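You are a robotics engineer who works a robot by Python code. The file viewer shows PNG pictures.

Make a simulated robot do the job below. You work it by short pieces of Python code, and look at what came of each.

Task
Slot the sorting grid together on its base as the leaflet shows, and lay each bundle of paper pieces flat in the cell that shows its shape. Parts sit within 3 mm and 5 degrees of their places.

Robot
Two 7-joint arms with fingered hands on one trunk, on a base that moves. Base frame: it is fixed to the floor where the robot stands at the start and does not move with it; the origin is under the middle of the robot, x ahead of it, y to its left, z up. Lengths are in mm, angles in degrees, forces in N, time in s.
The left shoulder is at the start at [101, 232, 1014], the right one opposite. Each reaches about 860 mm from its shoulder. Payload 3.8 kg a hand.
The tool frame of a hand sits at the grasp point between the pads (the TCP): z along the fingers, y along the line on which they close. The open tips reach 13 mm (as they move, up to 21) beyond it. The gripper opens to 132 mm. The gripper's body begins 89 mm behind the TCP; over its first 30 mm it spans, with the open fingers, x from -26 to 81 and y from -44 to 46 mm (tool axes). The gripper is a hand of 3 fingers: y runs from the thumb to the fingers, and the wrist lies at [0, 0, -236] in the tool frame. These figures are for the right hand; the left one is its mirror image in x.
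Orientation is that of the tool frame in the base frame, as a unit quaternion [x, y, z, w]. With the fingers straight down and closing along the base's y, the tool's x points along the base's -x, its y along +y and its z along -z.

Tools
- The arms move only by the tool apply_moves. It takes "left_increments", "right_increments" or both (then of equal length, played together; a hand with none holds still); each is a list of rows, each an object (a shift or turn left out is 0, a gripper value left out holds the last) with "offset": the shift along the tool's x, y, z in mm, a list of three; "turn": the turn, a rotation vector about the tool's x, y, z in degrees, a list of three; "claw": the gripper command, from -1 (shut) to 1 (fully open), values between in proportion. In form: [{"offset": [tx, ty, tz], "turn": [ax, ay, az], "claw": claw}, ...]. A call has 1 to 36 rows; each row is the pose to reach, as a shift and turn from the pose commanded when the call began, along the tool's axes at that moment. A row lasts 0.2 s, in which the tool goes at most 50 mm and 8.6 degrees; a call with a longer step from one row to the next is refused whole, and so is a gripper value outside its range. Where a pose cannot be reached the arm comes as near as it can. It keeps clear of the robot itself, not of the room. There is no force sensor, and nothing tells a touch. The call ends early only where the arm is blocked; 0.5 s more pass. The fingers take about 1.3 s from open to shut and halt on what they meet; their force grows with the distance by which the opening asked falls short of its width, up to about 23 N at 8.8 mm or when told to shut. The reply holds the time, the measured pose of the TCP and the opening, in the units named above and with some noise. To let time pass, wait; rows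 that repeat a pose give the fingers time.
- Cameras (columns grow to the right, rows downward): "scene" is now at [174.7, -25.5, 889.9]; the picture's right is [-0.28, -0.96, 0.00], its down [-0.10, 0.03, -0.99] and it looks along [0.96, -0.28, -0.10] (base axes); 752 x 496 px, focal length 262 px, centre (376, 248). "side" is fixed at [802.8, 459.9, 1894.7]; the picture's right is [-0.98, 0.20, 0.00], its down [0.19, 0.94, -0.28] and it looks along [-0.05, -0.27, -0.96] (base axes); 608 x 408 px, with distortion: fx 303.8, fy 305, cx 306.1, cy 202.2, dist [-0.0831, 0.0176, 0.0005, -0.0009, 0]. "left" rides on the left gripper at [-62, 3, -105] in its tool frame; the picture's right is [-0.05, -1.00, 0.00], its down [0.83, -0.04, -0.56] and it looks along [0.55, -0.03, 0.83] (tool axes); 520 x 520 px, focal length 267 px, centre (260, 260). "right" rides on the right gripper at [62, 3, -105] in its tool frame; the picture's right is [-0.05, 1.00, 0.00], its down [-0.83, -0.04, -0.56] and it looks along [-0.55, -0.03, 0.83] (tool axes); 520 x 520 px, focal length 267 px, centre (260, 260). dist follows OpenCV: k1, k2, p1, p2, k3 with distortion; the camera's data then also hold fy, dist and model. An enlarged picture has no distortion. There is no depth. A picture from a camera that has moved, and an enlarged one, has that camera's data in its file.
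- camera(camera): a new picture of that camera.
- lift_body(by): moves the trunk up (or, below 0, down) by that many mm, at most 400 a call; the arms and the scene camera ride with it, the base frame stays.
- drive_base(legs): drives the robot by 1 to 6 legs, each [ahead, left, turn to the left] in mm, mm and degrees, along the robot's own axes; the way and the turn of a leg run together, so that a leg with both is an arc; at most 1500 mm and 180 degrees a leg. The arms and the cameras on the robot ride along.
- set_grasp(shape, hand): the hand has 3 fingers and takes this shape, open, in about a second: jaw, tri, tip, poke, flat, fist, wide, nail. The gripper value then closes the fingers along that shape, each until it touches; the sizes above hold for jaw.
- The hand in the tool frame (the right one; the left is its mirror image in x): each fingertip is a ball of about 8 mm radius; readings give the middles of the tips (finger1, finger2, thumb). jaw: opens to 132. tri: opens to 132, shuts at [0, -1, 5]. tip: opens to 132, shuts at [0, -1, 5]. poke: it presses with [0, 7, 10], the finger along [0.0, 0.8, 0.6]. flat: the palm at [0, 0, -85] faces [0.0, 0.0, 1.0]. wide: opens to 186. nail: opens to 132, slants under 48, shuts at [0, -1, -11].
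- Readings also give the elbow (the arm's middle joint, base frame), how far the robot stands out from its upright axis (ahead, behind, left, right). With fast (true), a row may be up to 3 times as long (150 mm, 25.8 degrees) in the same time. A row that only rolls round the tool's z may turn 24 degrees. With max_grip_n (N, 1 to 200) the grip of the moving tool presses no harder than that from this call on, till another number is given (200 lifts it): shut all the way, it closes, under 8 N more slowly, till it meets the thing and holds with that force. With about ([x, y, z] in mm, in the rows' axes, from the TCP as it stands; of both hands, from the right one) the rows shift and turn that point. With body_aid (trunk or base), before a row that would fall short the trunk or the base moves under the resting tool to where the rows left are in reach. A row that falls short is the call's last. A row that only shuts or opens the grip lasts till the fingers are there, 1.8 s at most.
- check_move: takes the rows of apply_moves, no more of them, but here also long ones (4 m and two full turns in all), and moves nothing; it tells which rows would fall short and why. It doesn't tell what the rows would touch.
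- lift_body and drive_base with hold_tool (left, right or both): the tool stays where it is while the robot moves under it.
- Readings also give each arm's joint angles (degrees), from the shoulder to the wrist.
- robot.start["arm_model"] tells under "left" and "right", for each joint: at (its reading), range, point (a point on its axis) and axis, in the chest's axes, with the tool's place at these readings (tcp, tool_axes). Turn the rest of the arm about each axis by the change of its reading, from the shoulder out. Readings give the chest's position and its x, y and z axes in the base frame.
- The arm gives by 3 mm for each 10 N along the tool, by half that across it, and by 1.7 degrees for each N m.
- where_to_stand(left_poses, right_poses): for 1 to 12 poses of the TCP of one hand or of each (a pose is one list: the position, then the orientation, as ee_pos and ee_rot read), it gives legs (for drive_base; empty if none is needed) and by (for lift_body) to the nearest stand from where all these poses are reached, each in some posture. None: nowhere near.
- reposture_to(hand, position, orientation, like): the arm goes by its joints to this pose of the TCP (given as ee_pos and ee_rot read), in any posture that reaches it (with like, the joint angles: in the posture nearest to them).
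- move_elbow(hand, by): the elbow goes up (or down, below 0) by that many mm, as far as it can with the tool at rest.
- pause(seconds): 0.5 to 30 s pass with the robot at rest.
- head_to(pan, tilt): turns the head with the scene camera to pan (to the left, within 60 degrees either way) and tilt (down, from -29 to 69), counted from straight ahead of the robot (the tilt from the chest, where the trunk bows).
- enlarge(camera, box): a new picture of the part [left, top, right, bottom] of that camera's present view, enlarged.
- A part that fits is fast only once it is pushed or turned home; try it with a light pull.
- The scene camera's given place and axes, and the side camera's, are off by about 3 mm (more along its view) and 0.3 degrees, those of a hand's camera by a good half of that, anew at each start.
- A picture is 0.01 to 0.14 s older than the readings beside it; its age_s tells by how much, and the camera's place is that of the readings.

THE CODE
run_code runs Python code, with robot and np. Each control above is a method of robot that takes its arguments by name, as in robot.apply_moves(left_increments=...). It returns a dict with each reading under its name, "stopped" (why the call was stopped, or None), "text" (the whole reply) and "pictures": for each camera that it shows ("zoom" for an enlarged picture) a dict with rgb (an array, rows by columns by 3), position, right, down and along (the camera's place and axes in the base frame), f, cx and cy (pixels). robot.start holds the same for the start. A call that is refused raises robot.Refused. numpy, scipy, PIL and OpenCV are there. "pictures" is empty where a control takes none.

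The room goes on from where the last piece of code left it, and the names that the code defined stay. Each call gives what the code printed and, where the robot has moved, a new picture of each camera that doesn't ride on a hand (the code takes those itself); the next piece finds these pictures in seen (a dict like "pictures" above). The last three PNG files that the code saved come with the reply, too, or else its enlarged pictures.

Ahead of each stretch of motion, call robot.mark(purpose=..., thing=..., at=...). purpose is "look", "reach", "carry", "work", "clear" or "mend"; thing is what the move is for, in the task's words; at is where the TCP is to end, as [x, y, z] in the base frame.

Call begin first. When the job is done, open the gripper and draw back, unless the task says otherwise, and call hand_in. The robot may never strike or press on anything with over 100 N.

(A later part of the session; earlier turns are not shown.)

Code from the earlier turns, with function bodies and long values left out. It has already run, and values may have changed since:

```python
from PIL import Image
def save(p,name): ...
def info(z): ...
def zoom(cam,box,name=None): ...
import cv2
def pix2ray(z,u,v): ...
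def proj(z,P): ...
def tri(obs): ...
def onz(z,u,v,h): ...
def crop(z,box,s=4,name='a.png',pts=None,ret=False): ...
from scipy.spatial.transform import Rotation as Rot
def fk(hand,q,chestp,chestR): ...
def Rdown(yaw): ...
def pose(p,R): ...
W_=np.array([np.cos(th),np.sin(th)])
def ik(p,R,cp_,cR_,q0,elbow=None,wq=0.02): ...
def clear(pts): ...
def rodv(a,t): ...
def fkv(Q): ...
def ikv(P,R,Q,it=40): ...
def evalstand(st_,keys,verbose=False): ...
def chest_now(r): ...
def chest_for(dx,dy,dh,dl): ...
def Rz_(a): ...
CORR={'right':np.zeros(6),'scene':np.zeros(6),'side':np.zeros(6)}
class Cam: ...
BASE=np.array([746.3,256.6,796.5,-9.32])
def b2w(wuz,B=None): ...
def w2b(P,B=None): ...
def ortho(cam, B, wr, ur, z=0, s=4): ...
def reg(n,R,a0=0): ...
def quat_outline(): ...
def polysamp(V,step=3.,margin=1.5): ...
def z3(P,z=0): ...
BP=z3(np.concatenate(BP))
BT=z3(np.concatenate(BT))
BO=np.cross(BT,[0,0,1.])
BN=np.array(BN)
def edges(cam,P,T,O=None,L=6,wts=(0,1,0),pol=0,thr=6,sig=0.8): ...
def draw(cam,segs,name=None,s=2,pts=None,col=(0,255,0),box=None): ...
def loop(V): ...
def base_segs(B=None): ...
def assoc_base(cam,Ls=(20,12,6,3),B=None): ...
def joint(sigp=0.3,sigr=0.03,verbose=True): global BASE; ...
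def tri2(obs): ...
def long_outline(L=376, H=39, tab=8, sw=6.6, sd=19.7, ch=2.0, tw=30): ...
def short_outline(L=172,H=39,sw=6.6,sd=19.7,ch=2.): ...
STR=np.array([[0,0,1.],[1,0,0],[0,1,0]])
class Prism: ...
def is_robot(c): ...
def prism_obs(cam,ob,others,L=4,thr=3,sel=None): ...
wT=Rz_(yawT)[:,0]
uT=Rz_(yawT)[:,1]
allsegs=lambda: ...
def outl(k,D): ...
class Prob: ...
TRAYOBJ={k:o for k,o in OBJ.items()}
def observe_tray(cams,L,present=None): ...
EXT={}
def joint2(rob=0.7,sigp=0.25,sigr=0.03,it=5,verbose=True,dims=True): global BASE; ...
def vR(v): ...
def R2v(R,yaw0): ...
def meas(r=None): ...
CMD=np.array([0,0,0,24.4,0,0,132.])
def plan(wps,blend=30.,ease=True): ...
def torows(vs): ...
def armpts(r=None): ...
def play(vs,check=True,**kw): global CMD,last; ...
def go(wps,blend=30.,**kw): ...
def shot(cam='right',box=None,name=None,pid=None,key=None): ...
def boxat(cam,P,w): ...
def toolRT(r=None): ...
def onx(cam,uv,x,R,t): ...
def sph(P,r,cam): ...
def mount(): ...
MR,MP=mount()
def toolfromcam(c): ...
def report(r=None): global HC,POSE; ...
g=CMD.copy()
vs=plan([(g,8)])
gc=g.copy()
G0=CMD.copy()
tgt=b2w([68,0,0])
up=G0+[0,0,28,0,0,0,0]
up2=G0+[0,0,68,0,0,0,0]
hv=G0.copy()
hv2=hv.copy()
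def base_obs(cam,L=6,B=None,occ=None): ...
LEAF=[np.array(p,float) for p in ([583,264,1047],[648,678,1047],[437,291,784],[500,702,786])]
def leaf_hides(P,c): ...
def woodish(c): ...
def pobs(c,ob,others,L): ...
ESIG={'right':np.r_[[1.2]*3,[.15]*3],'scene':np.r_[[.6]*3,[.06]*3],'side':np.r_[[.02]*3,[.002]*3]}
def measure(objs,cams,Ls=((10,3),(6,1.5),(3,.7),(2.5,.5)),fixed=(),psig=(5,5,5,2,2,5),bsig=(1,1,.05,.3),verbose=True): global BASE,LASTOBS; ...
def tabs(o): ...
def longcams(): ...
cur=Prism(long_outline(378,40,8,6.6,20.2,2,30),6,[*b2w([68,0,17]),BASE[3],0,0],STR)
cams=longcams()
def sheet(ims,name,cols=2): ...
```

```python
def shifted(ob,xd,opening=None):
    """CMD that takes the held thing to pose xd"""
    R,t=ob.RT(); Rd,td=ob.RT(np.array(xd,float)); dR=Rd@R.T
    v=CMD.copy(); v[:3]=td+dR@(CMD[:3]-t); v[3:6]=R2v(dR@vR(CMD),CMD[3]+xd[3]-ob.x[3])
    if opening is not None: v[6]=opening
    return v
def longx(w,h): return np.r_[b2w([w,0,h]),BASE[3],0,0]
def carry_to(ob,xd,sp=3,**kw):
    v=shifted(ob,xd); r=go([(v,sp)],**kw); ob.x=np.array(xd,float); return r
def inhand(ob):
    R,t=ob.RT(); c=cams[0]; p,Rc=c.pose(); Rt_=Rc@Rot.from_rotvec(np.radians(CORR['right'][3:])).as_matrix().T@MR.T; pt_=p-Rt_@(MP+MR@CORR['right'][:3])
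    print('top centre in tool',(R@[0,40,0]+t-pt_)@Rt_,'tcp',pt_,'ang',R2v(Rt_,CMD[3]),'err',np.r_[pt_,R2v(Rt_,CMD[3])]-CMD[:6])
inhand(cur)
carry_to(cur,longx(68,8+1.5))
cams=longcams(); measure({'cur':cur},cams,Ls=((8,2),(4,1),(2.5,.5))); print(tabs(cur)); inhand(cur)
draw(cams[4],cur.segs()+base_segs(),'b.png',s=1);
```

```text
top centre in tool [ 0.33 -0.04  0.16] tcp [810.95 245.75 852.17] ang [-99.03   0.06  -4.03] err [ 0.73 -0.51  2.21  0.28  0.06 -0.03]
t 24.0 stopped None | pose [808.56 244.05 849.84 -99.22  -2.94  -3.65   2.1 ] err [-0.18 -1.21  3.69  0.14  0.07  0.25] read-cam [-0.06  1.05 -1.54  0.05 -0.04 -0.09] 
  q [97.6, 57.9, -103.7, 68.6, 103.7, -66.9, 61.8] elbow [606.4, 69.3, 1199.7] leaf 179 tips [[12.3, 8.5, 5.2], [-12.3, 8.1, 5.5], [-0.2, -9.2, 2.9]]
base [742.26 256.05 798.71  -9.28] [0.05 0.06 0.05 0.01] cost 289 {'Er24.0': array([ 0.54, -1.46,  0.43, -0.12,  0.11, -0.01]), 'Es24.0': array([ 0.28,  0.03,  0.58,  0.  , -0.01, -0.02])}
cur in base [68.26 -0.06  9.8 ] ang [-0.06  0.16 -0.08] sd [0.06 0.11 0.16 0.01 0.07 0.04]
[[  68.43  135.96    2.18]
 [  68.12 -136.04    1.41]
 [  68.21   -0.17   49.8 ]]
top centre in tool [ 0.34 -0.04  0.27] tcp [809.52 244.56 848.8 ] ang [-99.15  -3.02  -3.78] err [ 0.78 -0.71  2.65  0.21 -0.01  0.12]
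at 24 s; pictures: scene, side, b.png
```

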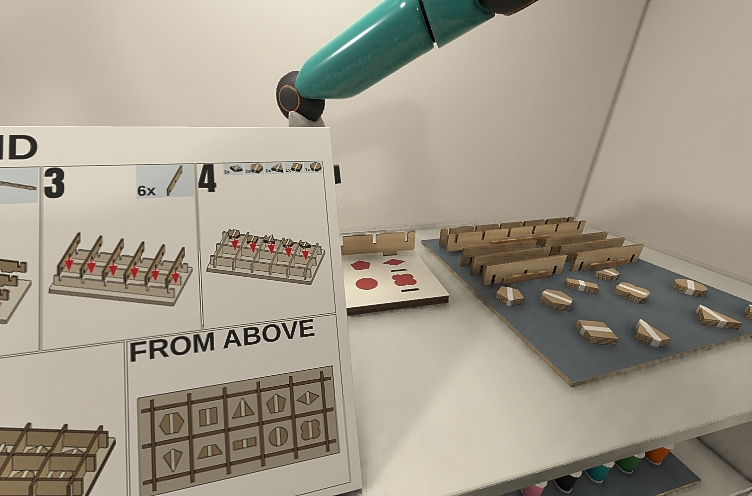

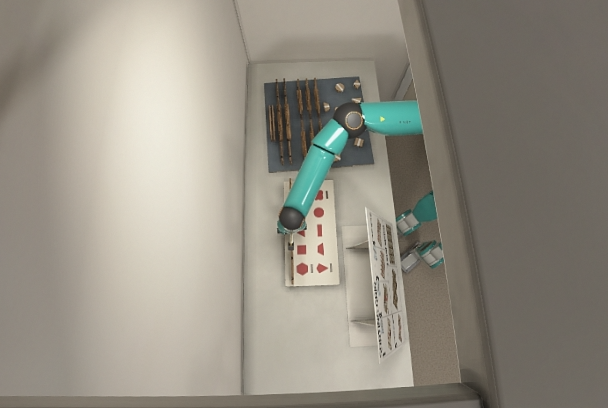

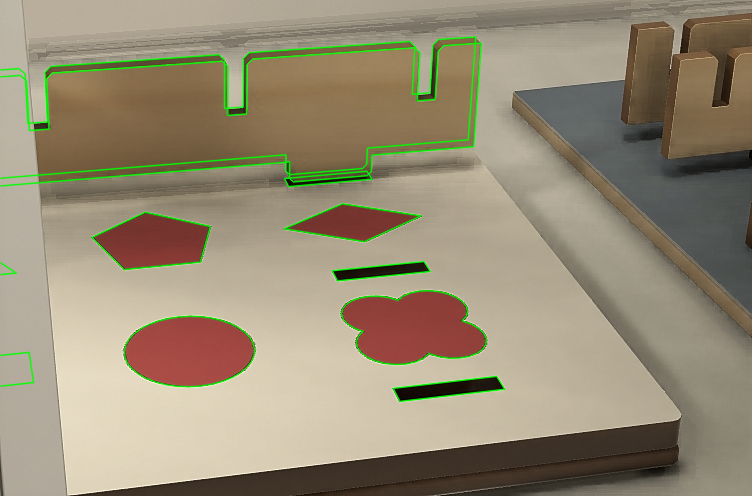

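```python
def insert(ob,xs,**kw):
    vs=[shifted(ob,xd) for xd in xs]; r=play(vs,**kw); ob.x=np.array(xs[-1],float); return r
robot.mark(purpose='work',thing='first long strip into the base slots',at=[809,245,839])
insert(cur,[longx(68,h) for h in (9.3,8.6,7.5,6,4,2,0.3,-0.8)])
cur.x=longx(68,0)
cams=longcams(); measure({'cur':cur},cams); print(tabs(cur)); inhand(cur)
draw(cams[4],[],'b.png',s=1); save(HC.z,'a.png')
```

```text
t 25.6 stopped None | pose [807.69 246.15 843.5  -99.22  -2.99  -4.11   2.7 ] err [-0.86  0.68  7.94  0.07 -0.05 -0.05] read-cam [-0.29  0.35 -0.9  -0.04 -0.04 -0.12] 
  q [96.9, 56.9, -103.5, 67.8, 103.4, -66.9, 62.0] elbow [606.0, 74.4, 1197.3] leaf 174 tips [[12.3, 8.5, 5.2], [-12.3, 8.1, 5.5], [-0.2, -9.2, 2.9]]
base [742.29 256.07 798.72  -9.27] [0.05 0.06 0.05 0.02] cost 244 {'Er25.6': array([ 0.73, -0.87,  0.66, -0.14,  0.04, -0.04]), 'Es25.6': array([ 0.48,  0.19,  0.64,  0.02, -0.04, -0.03])}
cur in base [67.33 -0.27  2.01] ang [-0.52 -1.4  -0.03] sd [0.1  0.11 0.2  0.03 0.09 0.15]
[[  68.57  135.49   -9.31]
 [  66.09 -136.42   -2.65]
 [  67.32    0.71   42.  ]]
top centre in tool [0.11 0.22 1.94] tcp [808.53 246.01 842.65] ang [-99.18  -2.99  -4.25] err [-0.03  0.55  7.1   0.12 -0.05 -0.19]
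at 26 s; pictures: scene, side, b.png, a.png
```

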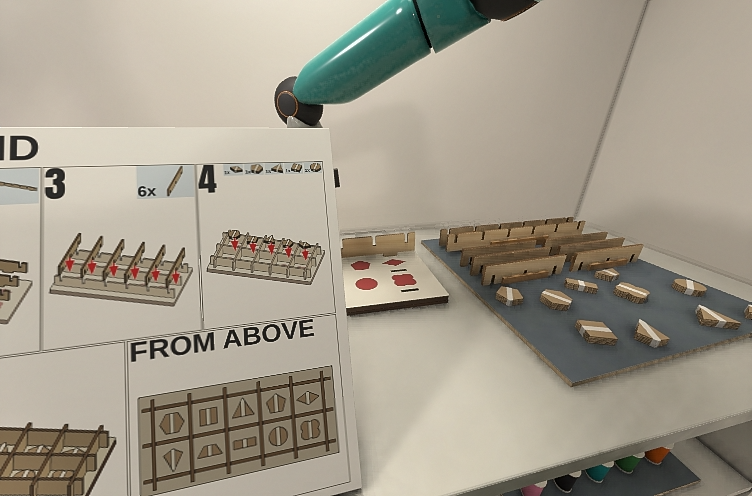

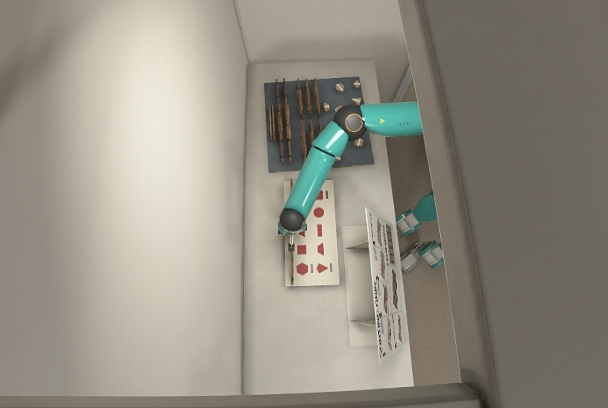

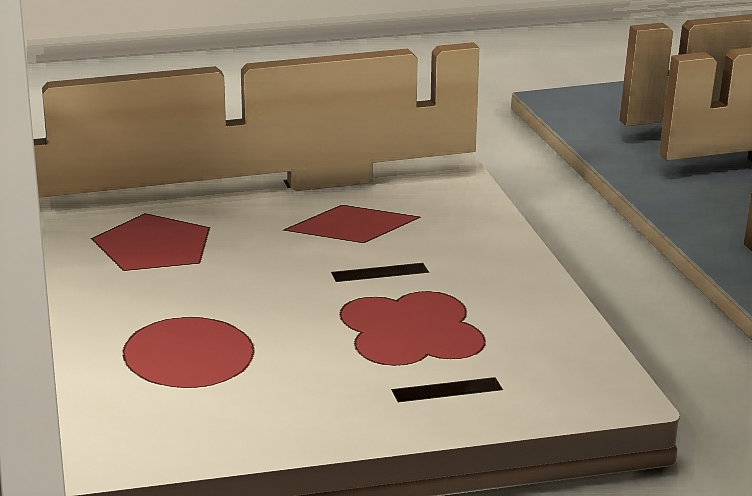

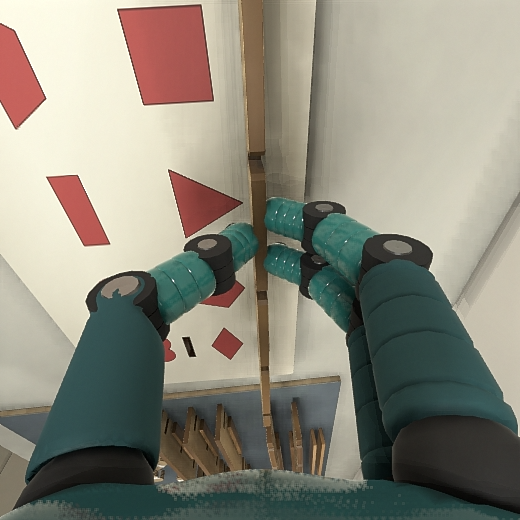

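```python
cur.x=longx(67.5,5); cur.x[4]=-1.2
measure({'cur':cur},cams,Ls=((12,3),(8,2),(6,1.5),(4,1),(3,.7),(2.5,.5))); print(tabs(cur)); inhand(cur)
draw(cams[4],cur.segs()+base_segs(),'b.png',s=3,box=(150,20,520,260))
sheet([draw(cams[i],cur.segs()+base_segs(),s=1.5,pts=LASTOBS[i]) for i in (0,2,3,6)],'a.png');
```

```text
base [742.27 256.06 798.72  -9.29] [0.05 0.06 0.05 0.01] cost 308 {'Er25.6': array([ 0.74, -0.8 ,  0.67, -0.13,  0.03, -0.02]), 'Es25.6': array([ 0.35,  0.21,  0.69,  0.02, -0.02, -0.03])}
cur in base [67.46 -0.01  4.16] ang [-0.88 -1.59 -0.61] sd [0.07 0.1  0.16 0.01 0.07 0.08]
[[  69.63  135.7    -7.6 ]
 [  65.45 -136.17   -0.07]
 [  67.05    1.1    44.15]]
top centre in tool [ 0.35  0.05 -0.21] tcp [808.52 245.97 842.68] ang [-99.19  -2.99  -4.24] err [-0.04  0.5   7.13  0.1  -0.06 -0.18]
at 26 s; pictures: b.png, a.png
```

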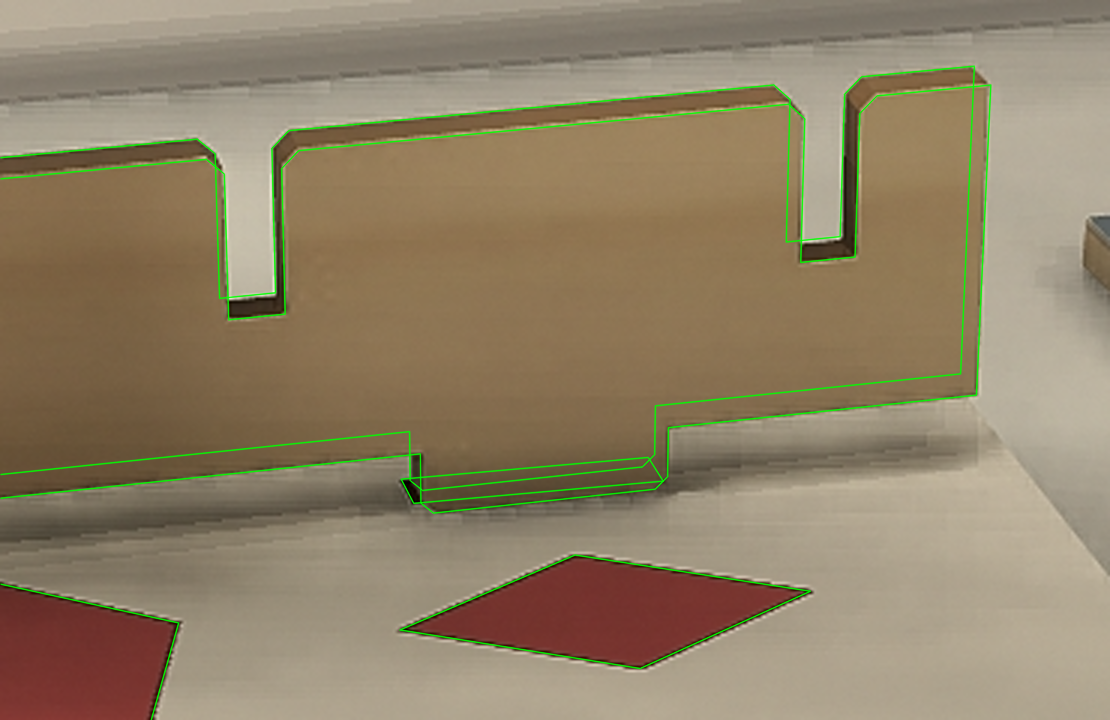

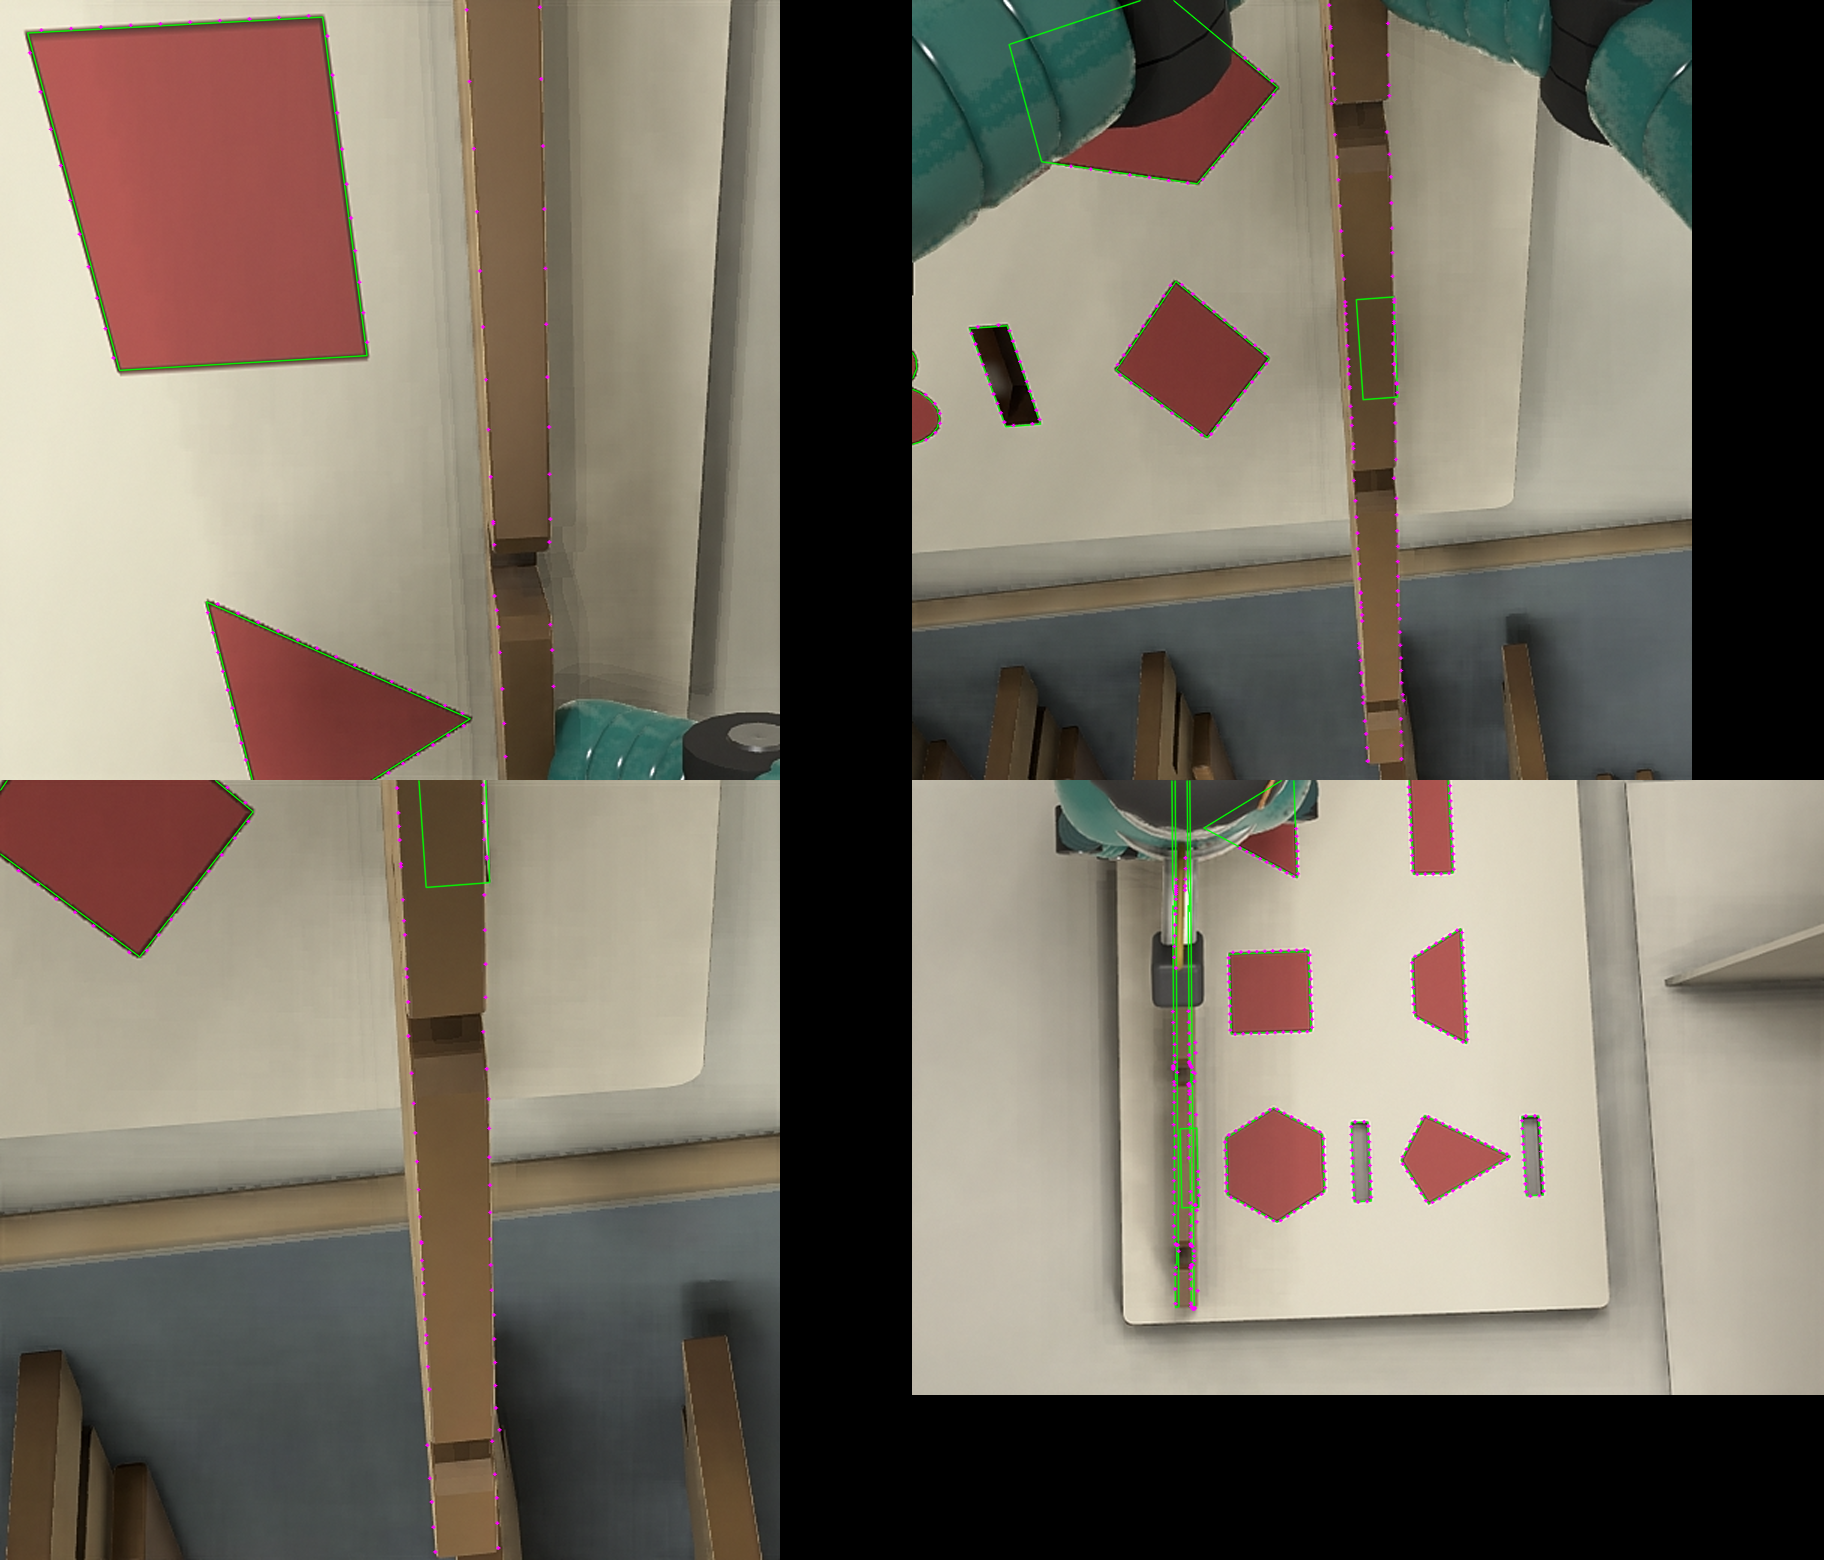

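```python
a=draw(cams[6],[],s=7,box=(150,170,230,370)); b=draw(cams[6],cur.segs()+base_segs(),s=7,box=(150,170,230,370))
sheet([a,b],'a.png')
a=draw(cams[5],[],s=7,box=(140,20,220,140)); b=draw(cams[5],cur.segs()+base_segs(),s=7,box=(140,20,220,140))
sheet([a,b],'b.png')
def segs2(o):
    out=[]
    for V in o.segs():
        for p,q in zip(V[:-1],V[1:]):
            ss=p+(q-p)*np.linspace(0,1,12)[:,None]; out+= [ss[i:i+2] for i in range(11)]
    return out
sheet([draw(cams[3],segs2(cur)+base_segs(),s=3,box=(200,0,400,520)),draw(cams[0],segs2(cur)+base_segs(),s=3,box=(250,0,450,520))],'c.png')
```

```text
at 26 s; pictures: a.png, b.png, c.png
```

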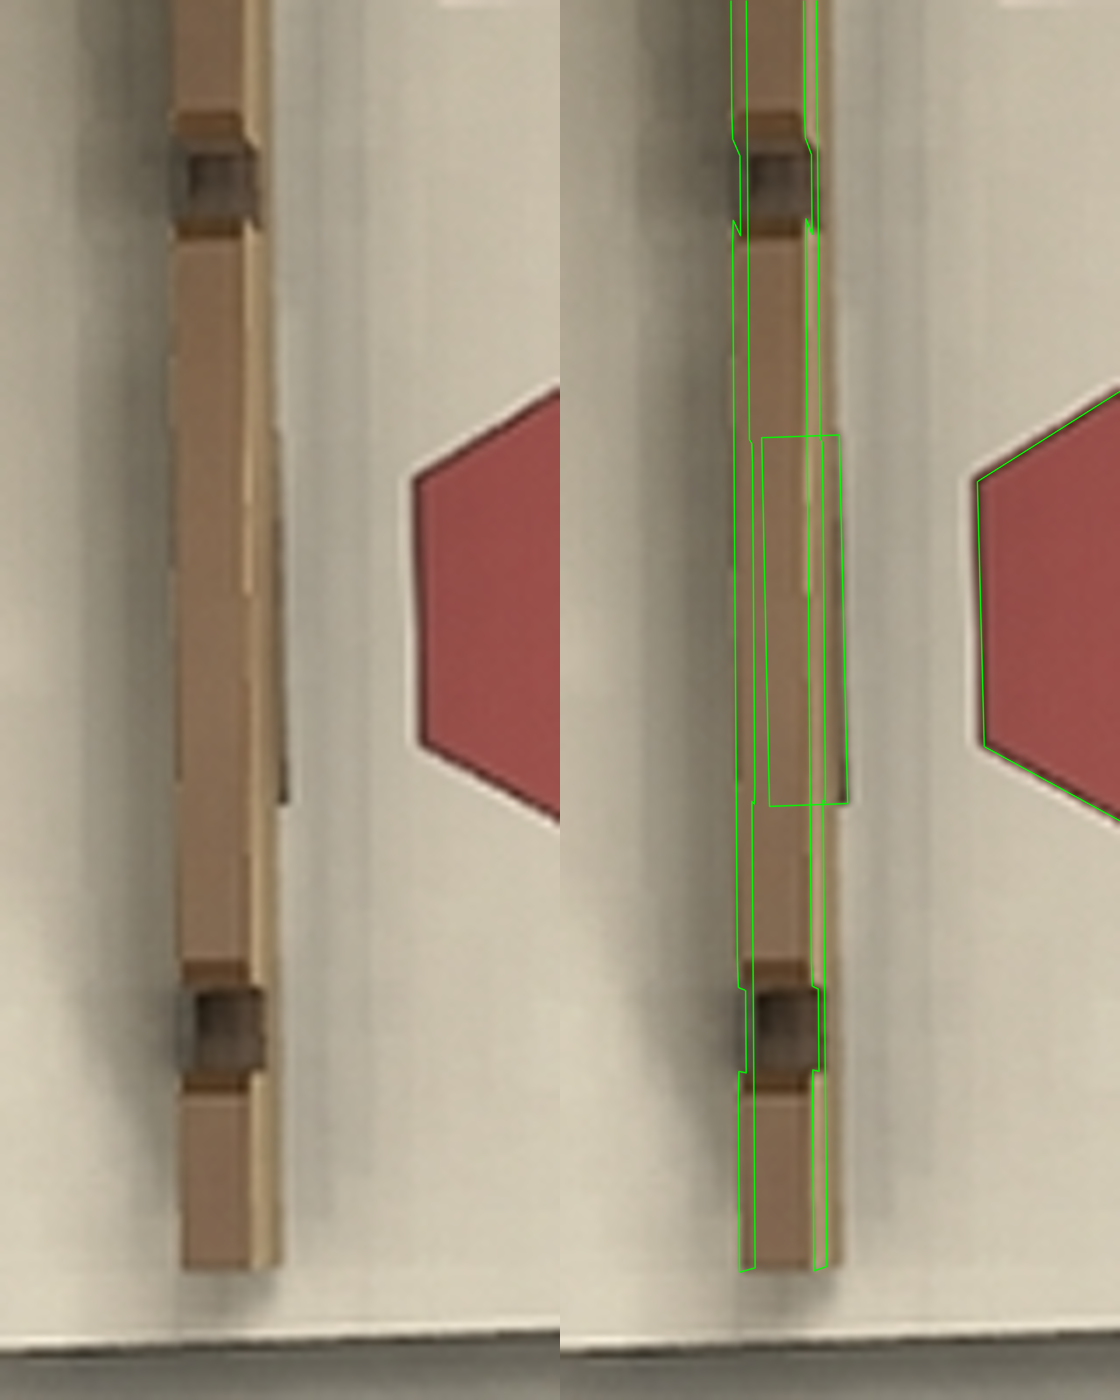

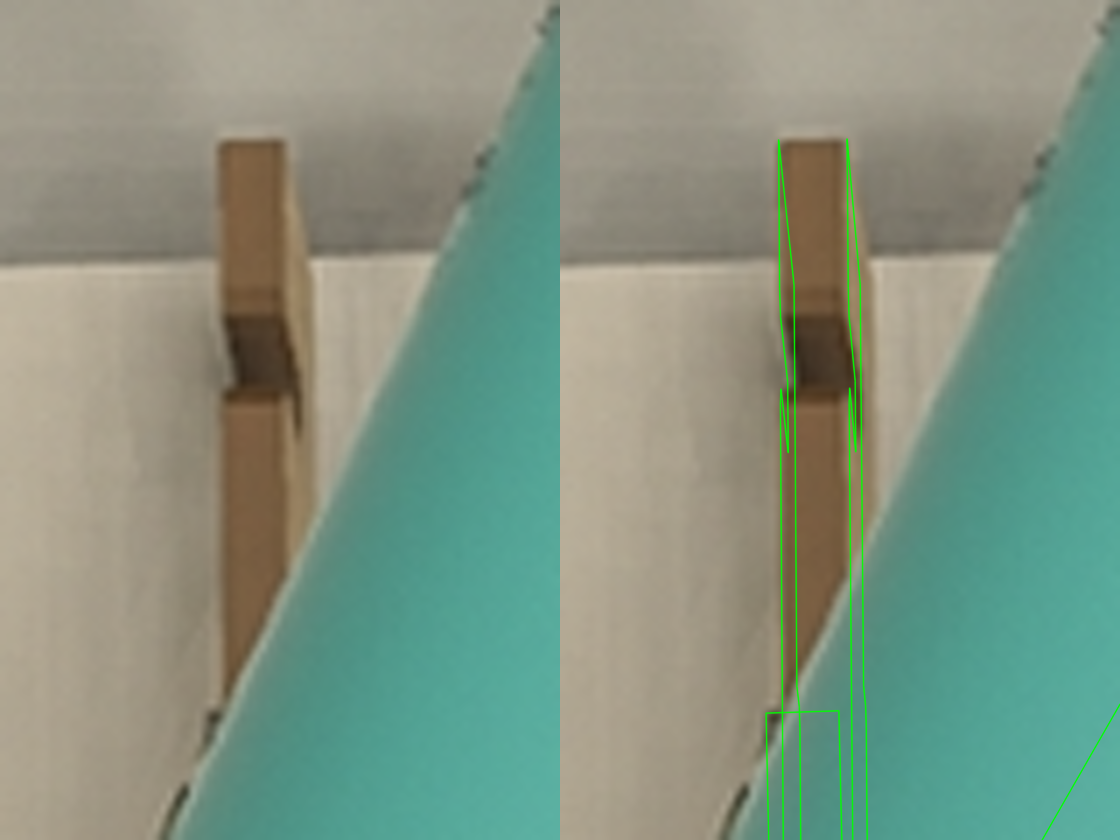

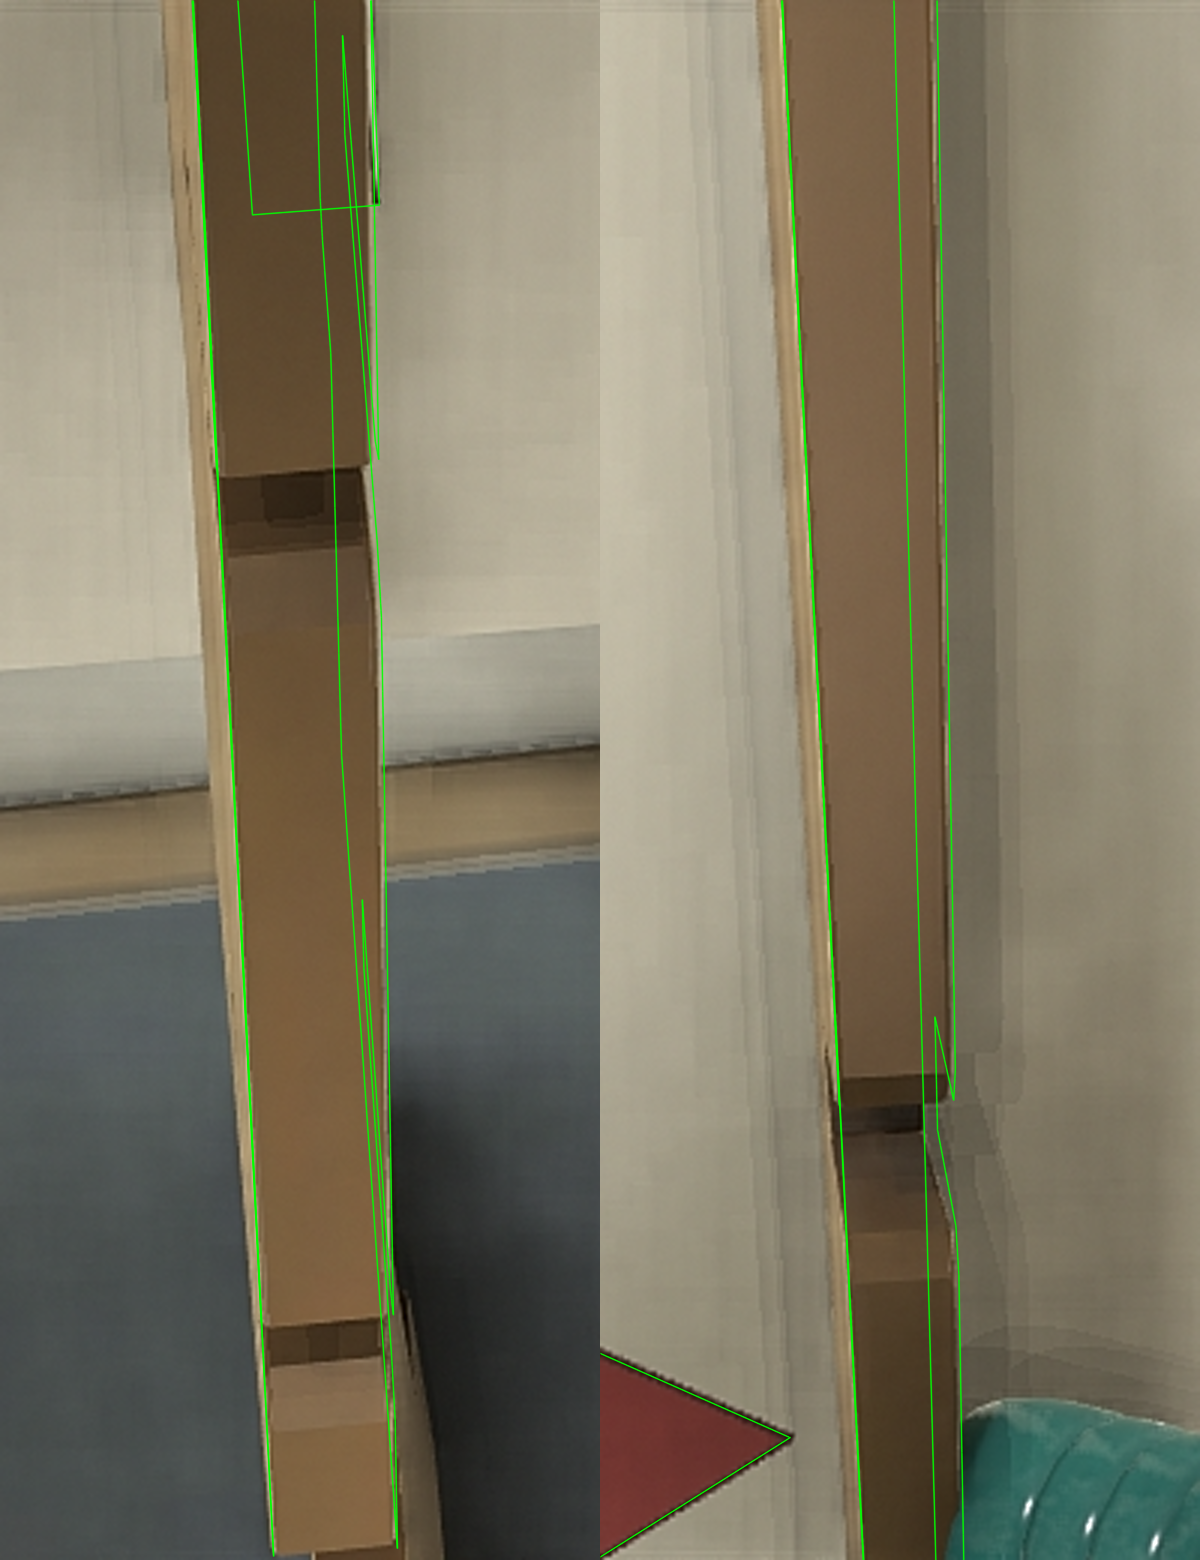

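```python
def woodcam(c):
    if not hasattr(c,'wc'):
        im=cv2.GaussianBlur(c.img,(0,0),0.6)+2; rb=np.log(im[...,0]/im[...,2]); rg=np.log(im[...,0]/im[...,1])
        w=np.clip((rb-WTH[c.kind])/0.16+.5,0,1)*np.clip((0.52-rg)/0.1,0,1)
        import copy; k=copy.copy(c); k.img=np.repeat((w*100)[...,None],3,2).astype(np.float32); c.wc=k
    c.wc.extra=c.extra; return c.wc
for i in (0,4,6):
    c=cams[i]; im=c.img+2; rb=np.log(im[...,0]/im[...,2]); h,e=np.histogram(rb,bins=np.arange(0,0.9,0.04)); print(c.kind,dict(zip(e.round(2).tolist(),h.tolist())))
```

```text
right {0.0: 140, 0.04: 392, 0.08: 8754, 0.12: 101302, 0.16: 38298, 0.2: 24200, 0.24: 13358, 0.28: 891, 0.32: 897, 0.36: 1100, 0.4: 2024, 0.44: 1236, 0.48: 6784, 0.52: 8842, 0.56: 1695, 0.6: 1758, 0.64: 2651, 0.68: 15203, 0.72: 25460, 0.76: 1961, 0.8: 7149, 0.84: 1718}
scene {0.0: 1454, 0.04: 447, 0.08: 1370, 0.12: 48806, 0.16: 150752, 0.2: 29154, 0.24: 6923, 0.28: 2508, 0.32: 949, 0.36: 2299, 0.4: 7218, 0.44: 8792, 0.48: 19318, 0.52: 22746, 0.56: 15619, 0.6: 6794, 0.64: 1888, 0.68: 1767, 0.72: 1291, 0.76: 852, 0.8: 802, 0.84: 3531}
side {0.0: 562, 0.04: 1831, 0.08: 38935, 0.12: 161423, 0.16: 18238, 0.2: 5651, 0.24: 2052, 0.28: 433, 0.32: 304, 0.36: 355, 0.4: 550, 0.44: 1022, 0.48: 763, 0.52: 368, 0.56: 192, 0.6: 450, 0.64: 769, 0.68: 2100, 0.72: 8207, 0.76: 913, 0.8: 428, 0.84: 268}
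at 26 s; pictures: none, as the robot has not moved
```

```python
WTH={'right':0.34,'scene':0.34,'side':0.32}
def pobs(c,ob,others,L):
    P,T=ob.pts(); Pl=ob.local()[0]; cp_=c.pose()[0]
    R,_=ob.RT(); n1=ob.S[:,None]*R[:,2]; n2=np.cross(T,R[:,2]); v=cp_-P; v/=np.linalg.norm(v,axis=1)[:,None]
    f1=np.sum(n1*v,1); f2=np.sum(n2*v,1); vis=((f1>0)|(f2>0))&(c.depth(P)>20)&~leaf_hides(P,cp_)
    for o in others+[ob]: vis&=~o.hides(P,cp_)
    if getattr(ob,'zmin',None) is not None: vis&=P[:,2]>ob.zmin
    uv=c.proj(P); vis&=(uv[:,0]>0)&(uv[:,1]>0)&(uv[:,0]<c.rgb.shape[1])&(uv[:,1]<c.rgb.shape[0])
    i=np.where(vis)[0]
    if len(i)==0: return dict(idx=i,m=np.zeros((0,2)),n=np.zeros((0,2)),Pl=np.zeros((0,3)),sil=np.zeros(0))
    P,T,n1,n2,f1,f2,uv,v=[a[i] for a in (P,T,n1,n2,f1,f2,uv,v)]
    sil=f1*f2<0; O=np.cross(T,v); O*=np.sign(np.sum(O*(n1+n2),1)+1e-12)[:,None]
    m,n,ok,d=edges(woodcam(c),P,T,O,L=L+1,wts=(0,1,0),pol=-1,thr=11); ok&=sil
    Ps=P+O/np.linalg.norm(O,axis=1)[:,None]*(np.where(ok,d,0)*c.depth(P)/c.f)[:,None]
    m2,n2_,ok2,d2=edges(c,Ps,T,O,L=1.75,wts=None,thr=4)
    m=np.where((ok&ok2)[:,None],m2,m); good=ok.copy()
    if L<=3:
        m3,_,ok3,d3=edges(c,P,T,O,L=L,wts=None,thr=3.5)
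        t2=np.column_stack([n[:,1],-n[:,0]]); D=uv[None]-uv[:,None]; dn=np.abs(np.einsum('ijk,ik->ij',D,n)); dt=np.abs(np.einsum('ijk,ik->ij',D,t2))
        eid=ob.I[i]*2+(ob.S[i]>0); par=np.abs(n@n.T)>0.95
        amb=((dn<4)&(dt<np.maximum(4,ob.step*c.f/c.depth(P))[:,None])&par&(eid[:,None]!=eid[None])&(ob.S[i][:,None]!=ob.S[i][None])|((dn<4)&(dn>0.7)&(dt<25)&par&(eid[:,None]!=eid[None]))).any(1)
        k=ok3&~ok&~amb&(woodish(c.sample(m3+2.5*n))&woodish(c.sample(m3-2.5*n))); m[k]=m3[k]; good|=k
    good&=~is_robot(c.sample(m+n*3))&~is_robot(c.sample(m-n*3))
    return dict(idx=i[good],m=m[good],n=n[good],Pl=Pl[i[good]],sil=sil[good]*1.)
def measure(objs,cams,Ls=((12,3),(8,2),(5,1.2),(3,.7),(2.5,.5)),fixed=(),psig=(5,5,5,2,2,5),bsig=(1,1,.05,.3),verbose=True):
    global BASE,LASTOBS
    B0_=BASE.copy(); x0={k:o.x.copy() for k,o in objs.items()}
    for L,rob in Ls:
        pb=Prob(); pb.add('B',BASE,B0_,bsig); LASTOBS=[]; pb.add('dth',[0],None,[0.15]); TS=[]
        for k,o in objs.items(): pb.add(k,o.x,x0[k],psig)
        allo=list(objs.values())+list(fixed)
        for i,c in enumerate(cams):
            if 'E'+c.pid not in pb.blocks: pb.add('E'+c.pid,c.extra,None,ESIG[c.kind])
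            o=base_obs(c,L=L,occ=allo); ms=[]; pb.add('ds%d'%i,[0],None,[0.2])
            if len(o['idx'])>5:
                pb.add('dl%d'%i,[0.5],[0.5],[0.5]); ms.append(o['m'])
                pb.term(lambda B,E,dl,c=c,o=o:np.sum((c.proj(b2w(BP[o['idx']],B),CORR[c.kind]+E)-o['m'])*o['n'],1)+dl,['B','E'+c.pid,'dl%d'%i],rob,min(1,(60/len(o['idx']))**.5)/0.4)
            for k,ob in objs.items():
                o=pobs(c,ob,[j for j in allo if j is not ob],L)
                if len(o['idx'])<4: continue
                ms.append(o['m'])
                def f(x,E,dth,ds,c=c,o=o,ob=ob):
                    R,t=ob.RT(x); return np.sum((c.proj((o['Pl']*[1,1,1+dth[0]/ob.th])@R.T+t,CORR[c.kind]+E)-o['m'])*o['n'],1)+ds*o['sil']
                pb.term(f,[k,'E'+c.pid,'dth','ds%d'%i],rob,min(1,(40/len(o['idx']))**.5)/0.5); TS.append((i,pb.terms[-1]))
            LASTOBS.append(np.concatenate(ms) if ms else np.zeros((0,2)))
        b=pb.solve(3); BASE=b['B']
        for k,o in objs.items(): o.x=b[k]
        for c in cams: c.extra=EXT[c.pid]=b['E'+c.pid]
    if verbose:
        print('base',BASE,'cost',round(pb.cost),'dth',b['dth'],{k:b[k] for k in b if k[0]=='E' and k!='Eside'})
        print('fit',[(i,len(r_),round(float(np.median(np.abs(r_))),2)) for i,t in TS for r_ in [t[0](*[b[k] for k in t[1]])]])
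        for k,o in objs.items(): print(k,'in base',w2b(o.x[:3]),'ang',o.x[3:]-[BASE[3],0,0],'sd',pb.sd[k])
    return pb
cur.x[5]=1.0; cur.zmin=BASE[2]-0.5
measure({'cur':cur},cams); print(tabs(cur)); inhand(cur)
def longview(name='c.png'):
    sheet([draw(cams[3],segs2(cur)+base_segs(),s=2,box=(200,0,400,520)),draw(cams[0],segs2(cur)+base_segs(),s=2,box=(250,0,450,520)),draw(cams[6],cur.segs()+base_segs(),s=5,box=(150,170,230,370)) if abs(w2b(cur.x[:3])[0]-68)<10 else draw(cams[6],cur.segs()+base_segs(),s=5,box=tuple(int(a) for a in np.r_[cams[6].proj(b2w([w2b(cur.x[:3])[0],136,20]))[0]-40,170,cams[6].proj(b2w([w2b(cur.x[:3])[0],136,20]))[0]+40,370]))],name,3)
longview()
```

```text
base [742.31 256.06 798.73  -9.28] cost 247 dth [-0.22] {'Er25.6': array([ 0.83, -0.84,  0.63, -0.14,  0.03, -0.04]), 'Es25.6': array([ 0.34,  0.09,  0.27,  0.02, -0.02, -0.02])}
fit [(0, 57, 0.29), (1, 36, 0.24), (2, 103, 0.21), (3, 63, 0.32), (4, 141, 0.13), (5, 44, 0.25), (6, 97, 0.47)]
cur in base [65.95  0.15  4.67] ang [-0.86 -1.52  1.45] sd [0.06 0.09 0.13 0.01 0.05 0.05]
[[  67.79  135.88   -6.93]
 [  63.71 -135.99    0.28]
 [  66.98    1.2    44.64]]
top centre in tool [ 0.39 -0.03 -0.7 ] tcp [808.6  245.99 842.69] ang [-99.18  -2.98  -4.25] err [ 0.05  0.53  7.14  0.12 -0.04 -0.19]
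at 26 s; pictures: c.png
```

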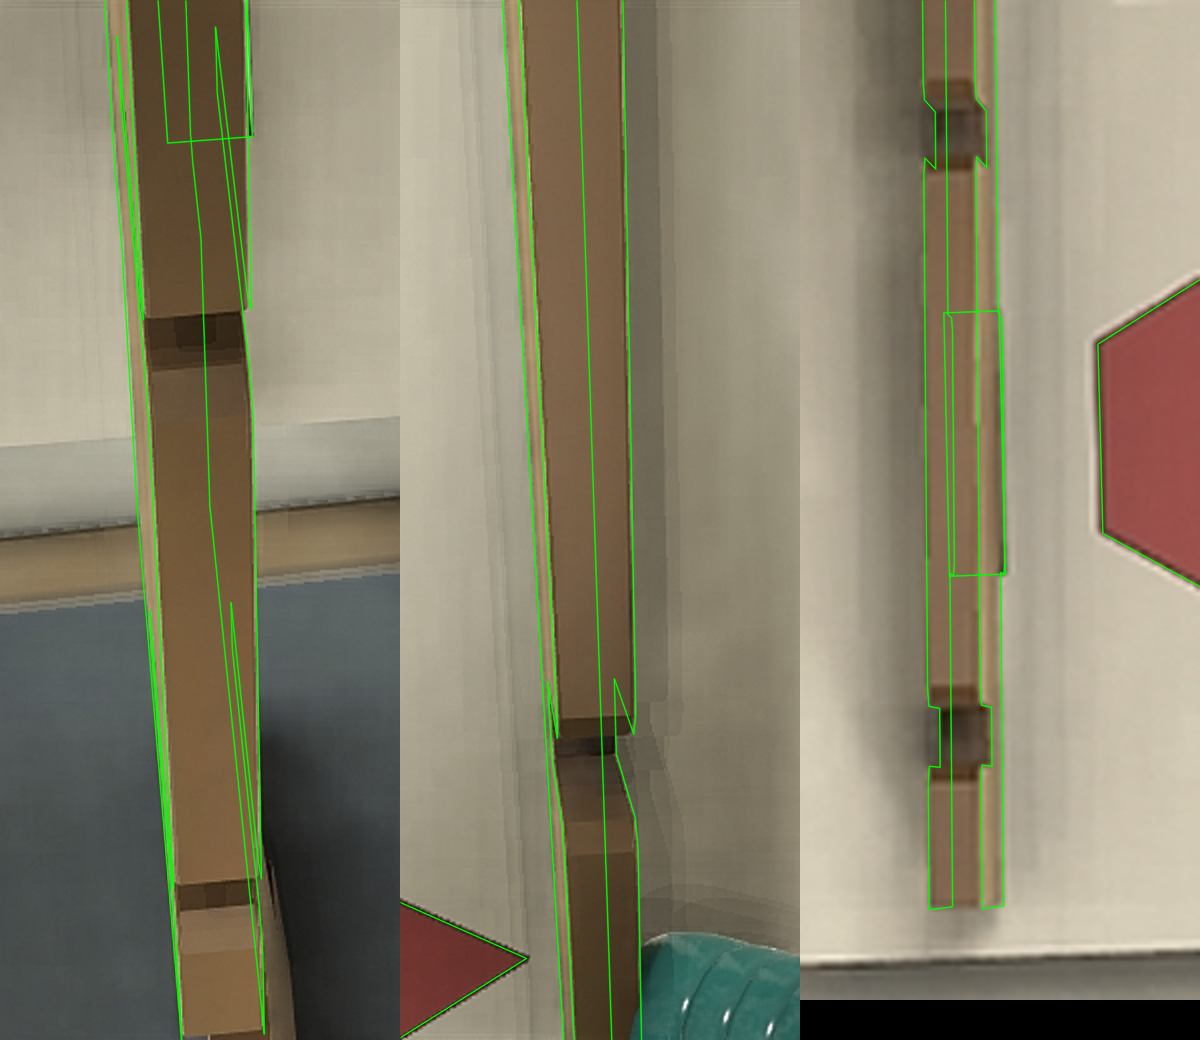

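```python
robot.mark(purpose='mend',thing='first long strip, right tab over its slot',at=[810,245,843])
xd=longx(68,5.6); xd[4]=-1.52; xd[3]-=0.35
v=shifted(cur,xd); v[2]+=4.5; v[:3]-=0.9*np.r_[W_,0]
v1=CMD.copy(); v1[2]=v[2]-1
play([(CMD+v1)/2,v1,(v1+v)/2,v]); cur.x=xd.copy()
cams=longcams(); measure({'cur':cur},cams); print(tabs(cur)); inhand(cur); longview(); draw(cams[4],cur.segs()+base_segs(),'b.png',s=2,box=(150,20,520,260));
```

```text
t 26.8 stopped None | pose [807.23 245.97 843.41 -98.83  -4.51  -3.88   2.6 ] err [-1.63  0.69  2.41 -0.03 -0.13  0.2 ] read-cam [-0.33  0.33 -0.31 -0.1  -0.03 -0.16] 
  q [97.4, 58.0, -104.0, 70.6, 101.4, -65.5, 64.0] elbow [603.6, 68.5, 1200.0] leaf 172 tips [[12.3, 8.5, 5.2], [-12.3, 8.1, 5.5], [-0.2, -9.2, 2.9]]
base [742.3  256.06 798.73  -9.28] cost 220 dth [-0.22] {'Er26.8': array([ 0.88, -0.54,  0.34, -0.15,  0.02, -0.02]), 'Es26.8': array([ 0.25,  0.13,  0.32,  0.02, -0.03, -0.03])}
fit [(0, 56, 0.21), (1, 39, 0.1), (2, 105, 0.15), (3, 71, 0.25), (4, 141, 0.15), (5, 48, 0.26), (6, 92, 0.31)]
cur in base [65.99 -0.1   4.64] ang [-0.83 -1.54  0.93] sd [0.06 0.09 0.13 0.01 0.05 0.05]
[[  67.84  135.63   -7.01]
 [  63.88 -136.25    0.3 ]
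 [  66.65    0.97   44.62]]
top centre in tool [ 0.53  0.01 -0.31] tcp [808.17 245.73 843.08] ang [-98.81  -4.51  -4.04] err [-0.7   0.45  2.07 -0.01 -0.13  0.04]
at 27 s; pictures: scene, side, c.png, b.png
```

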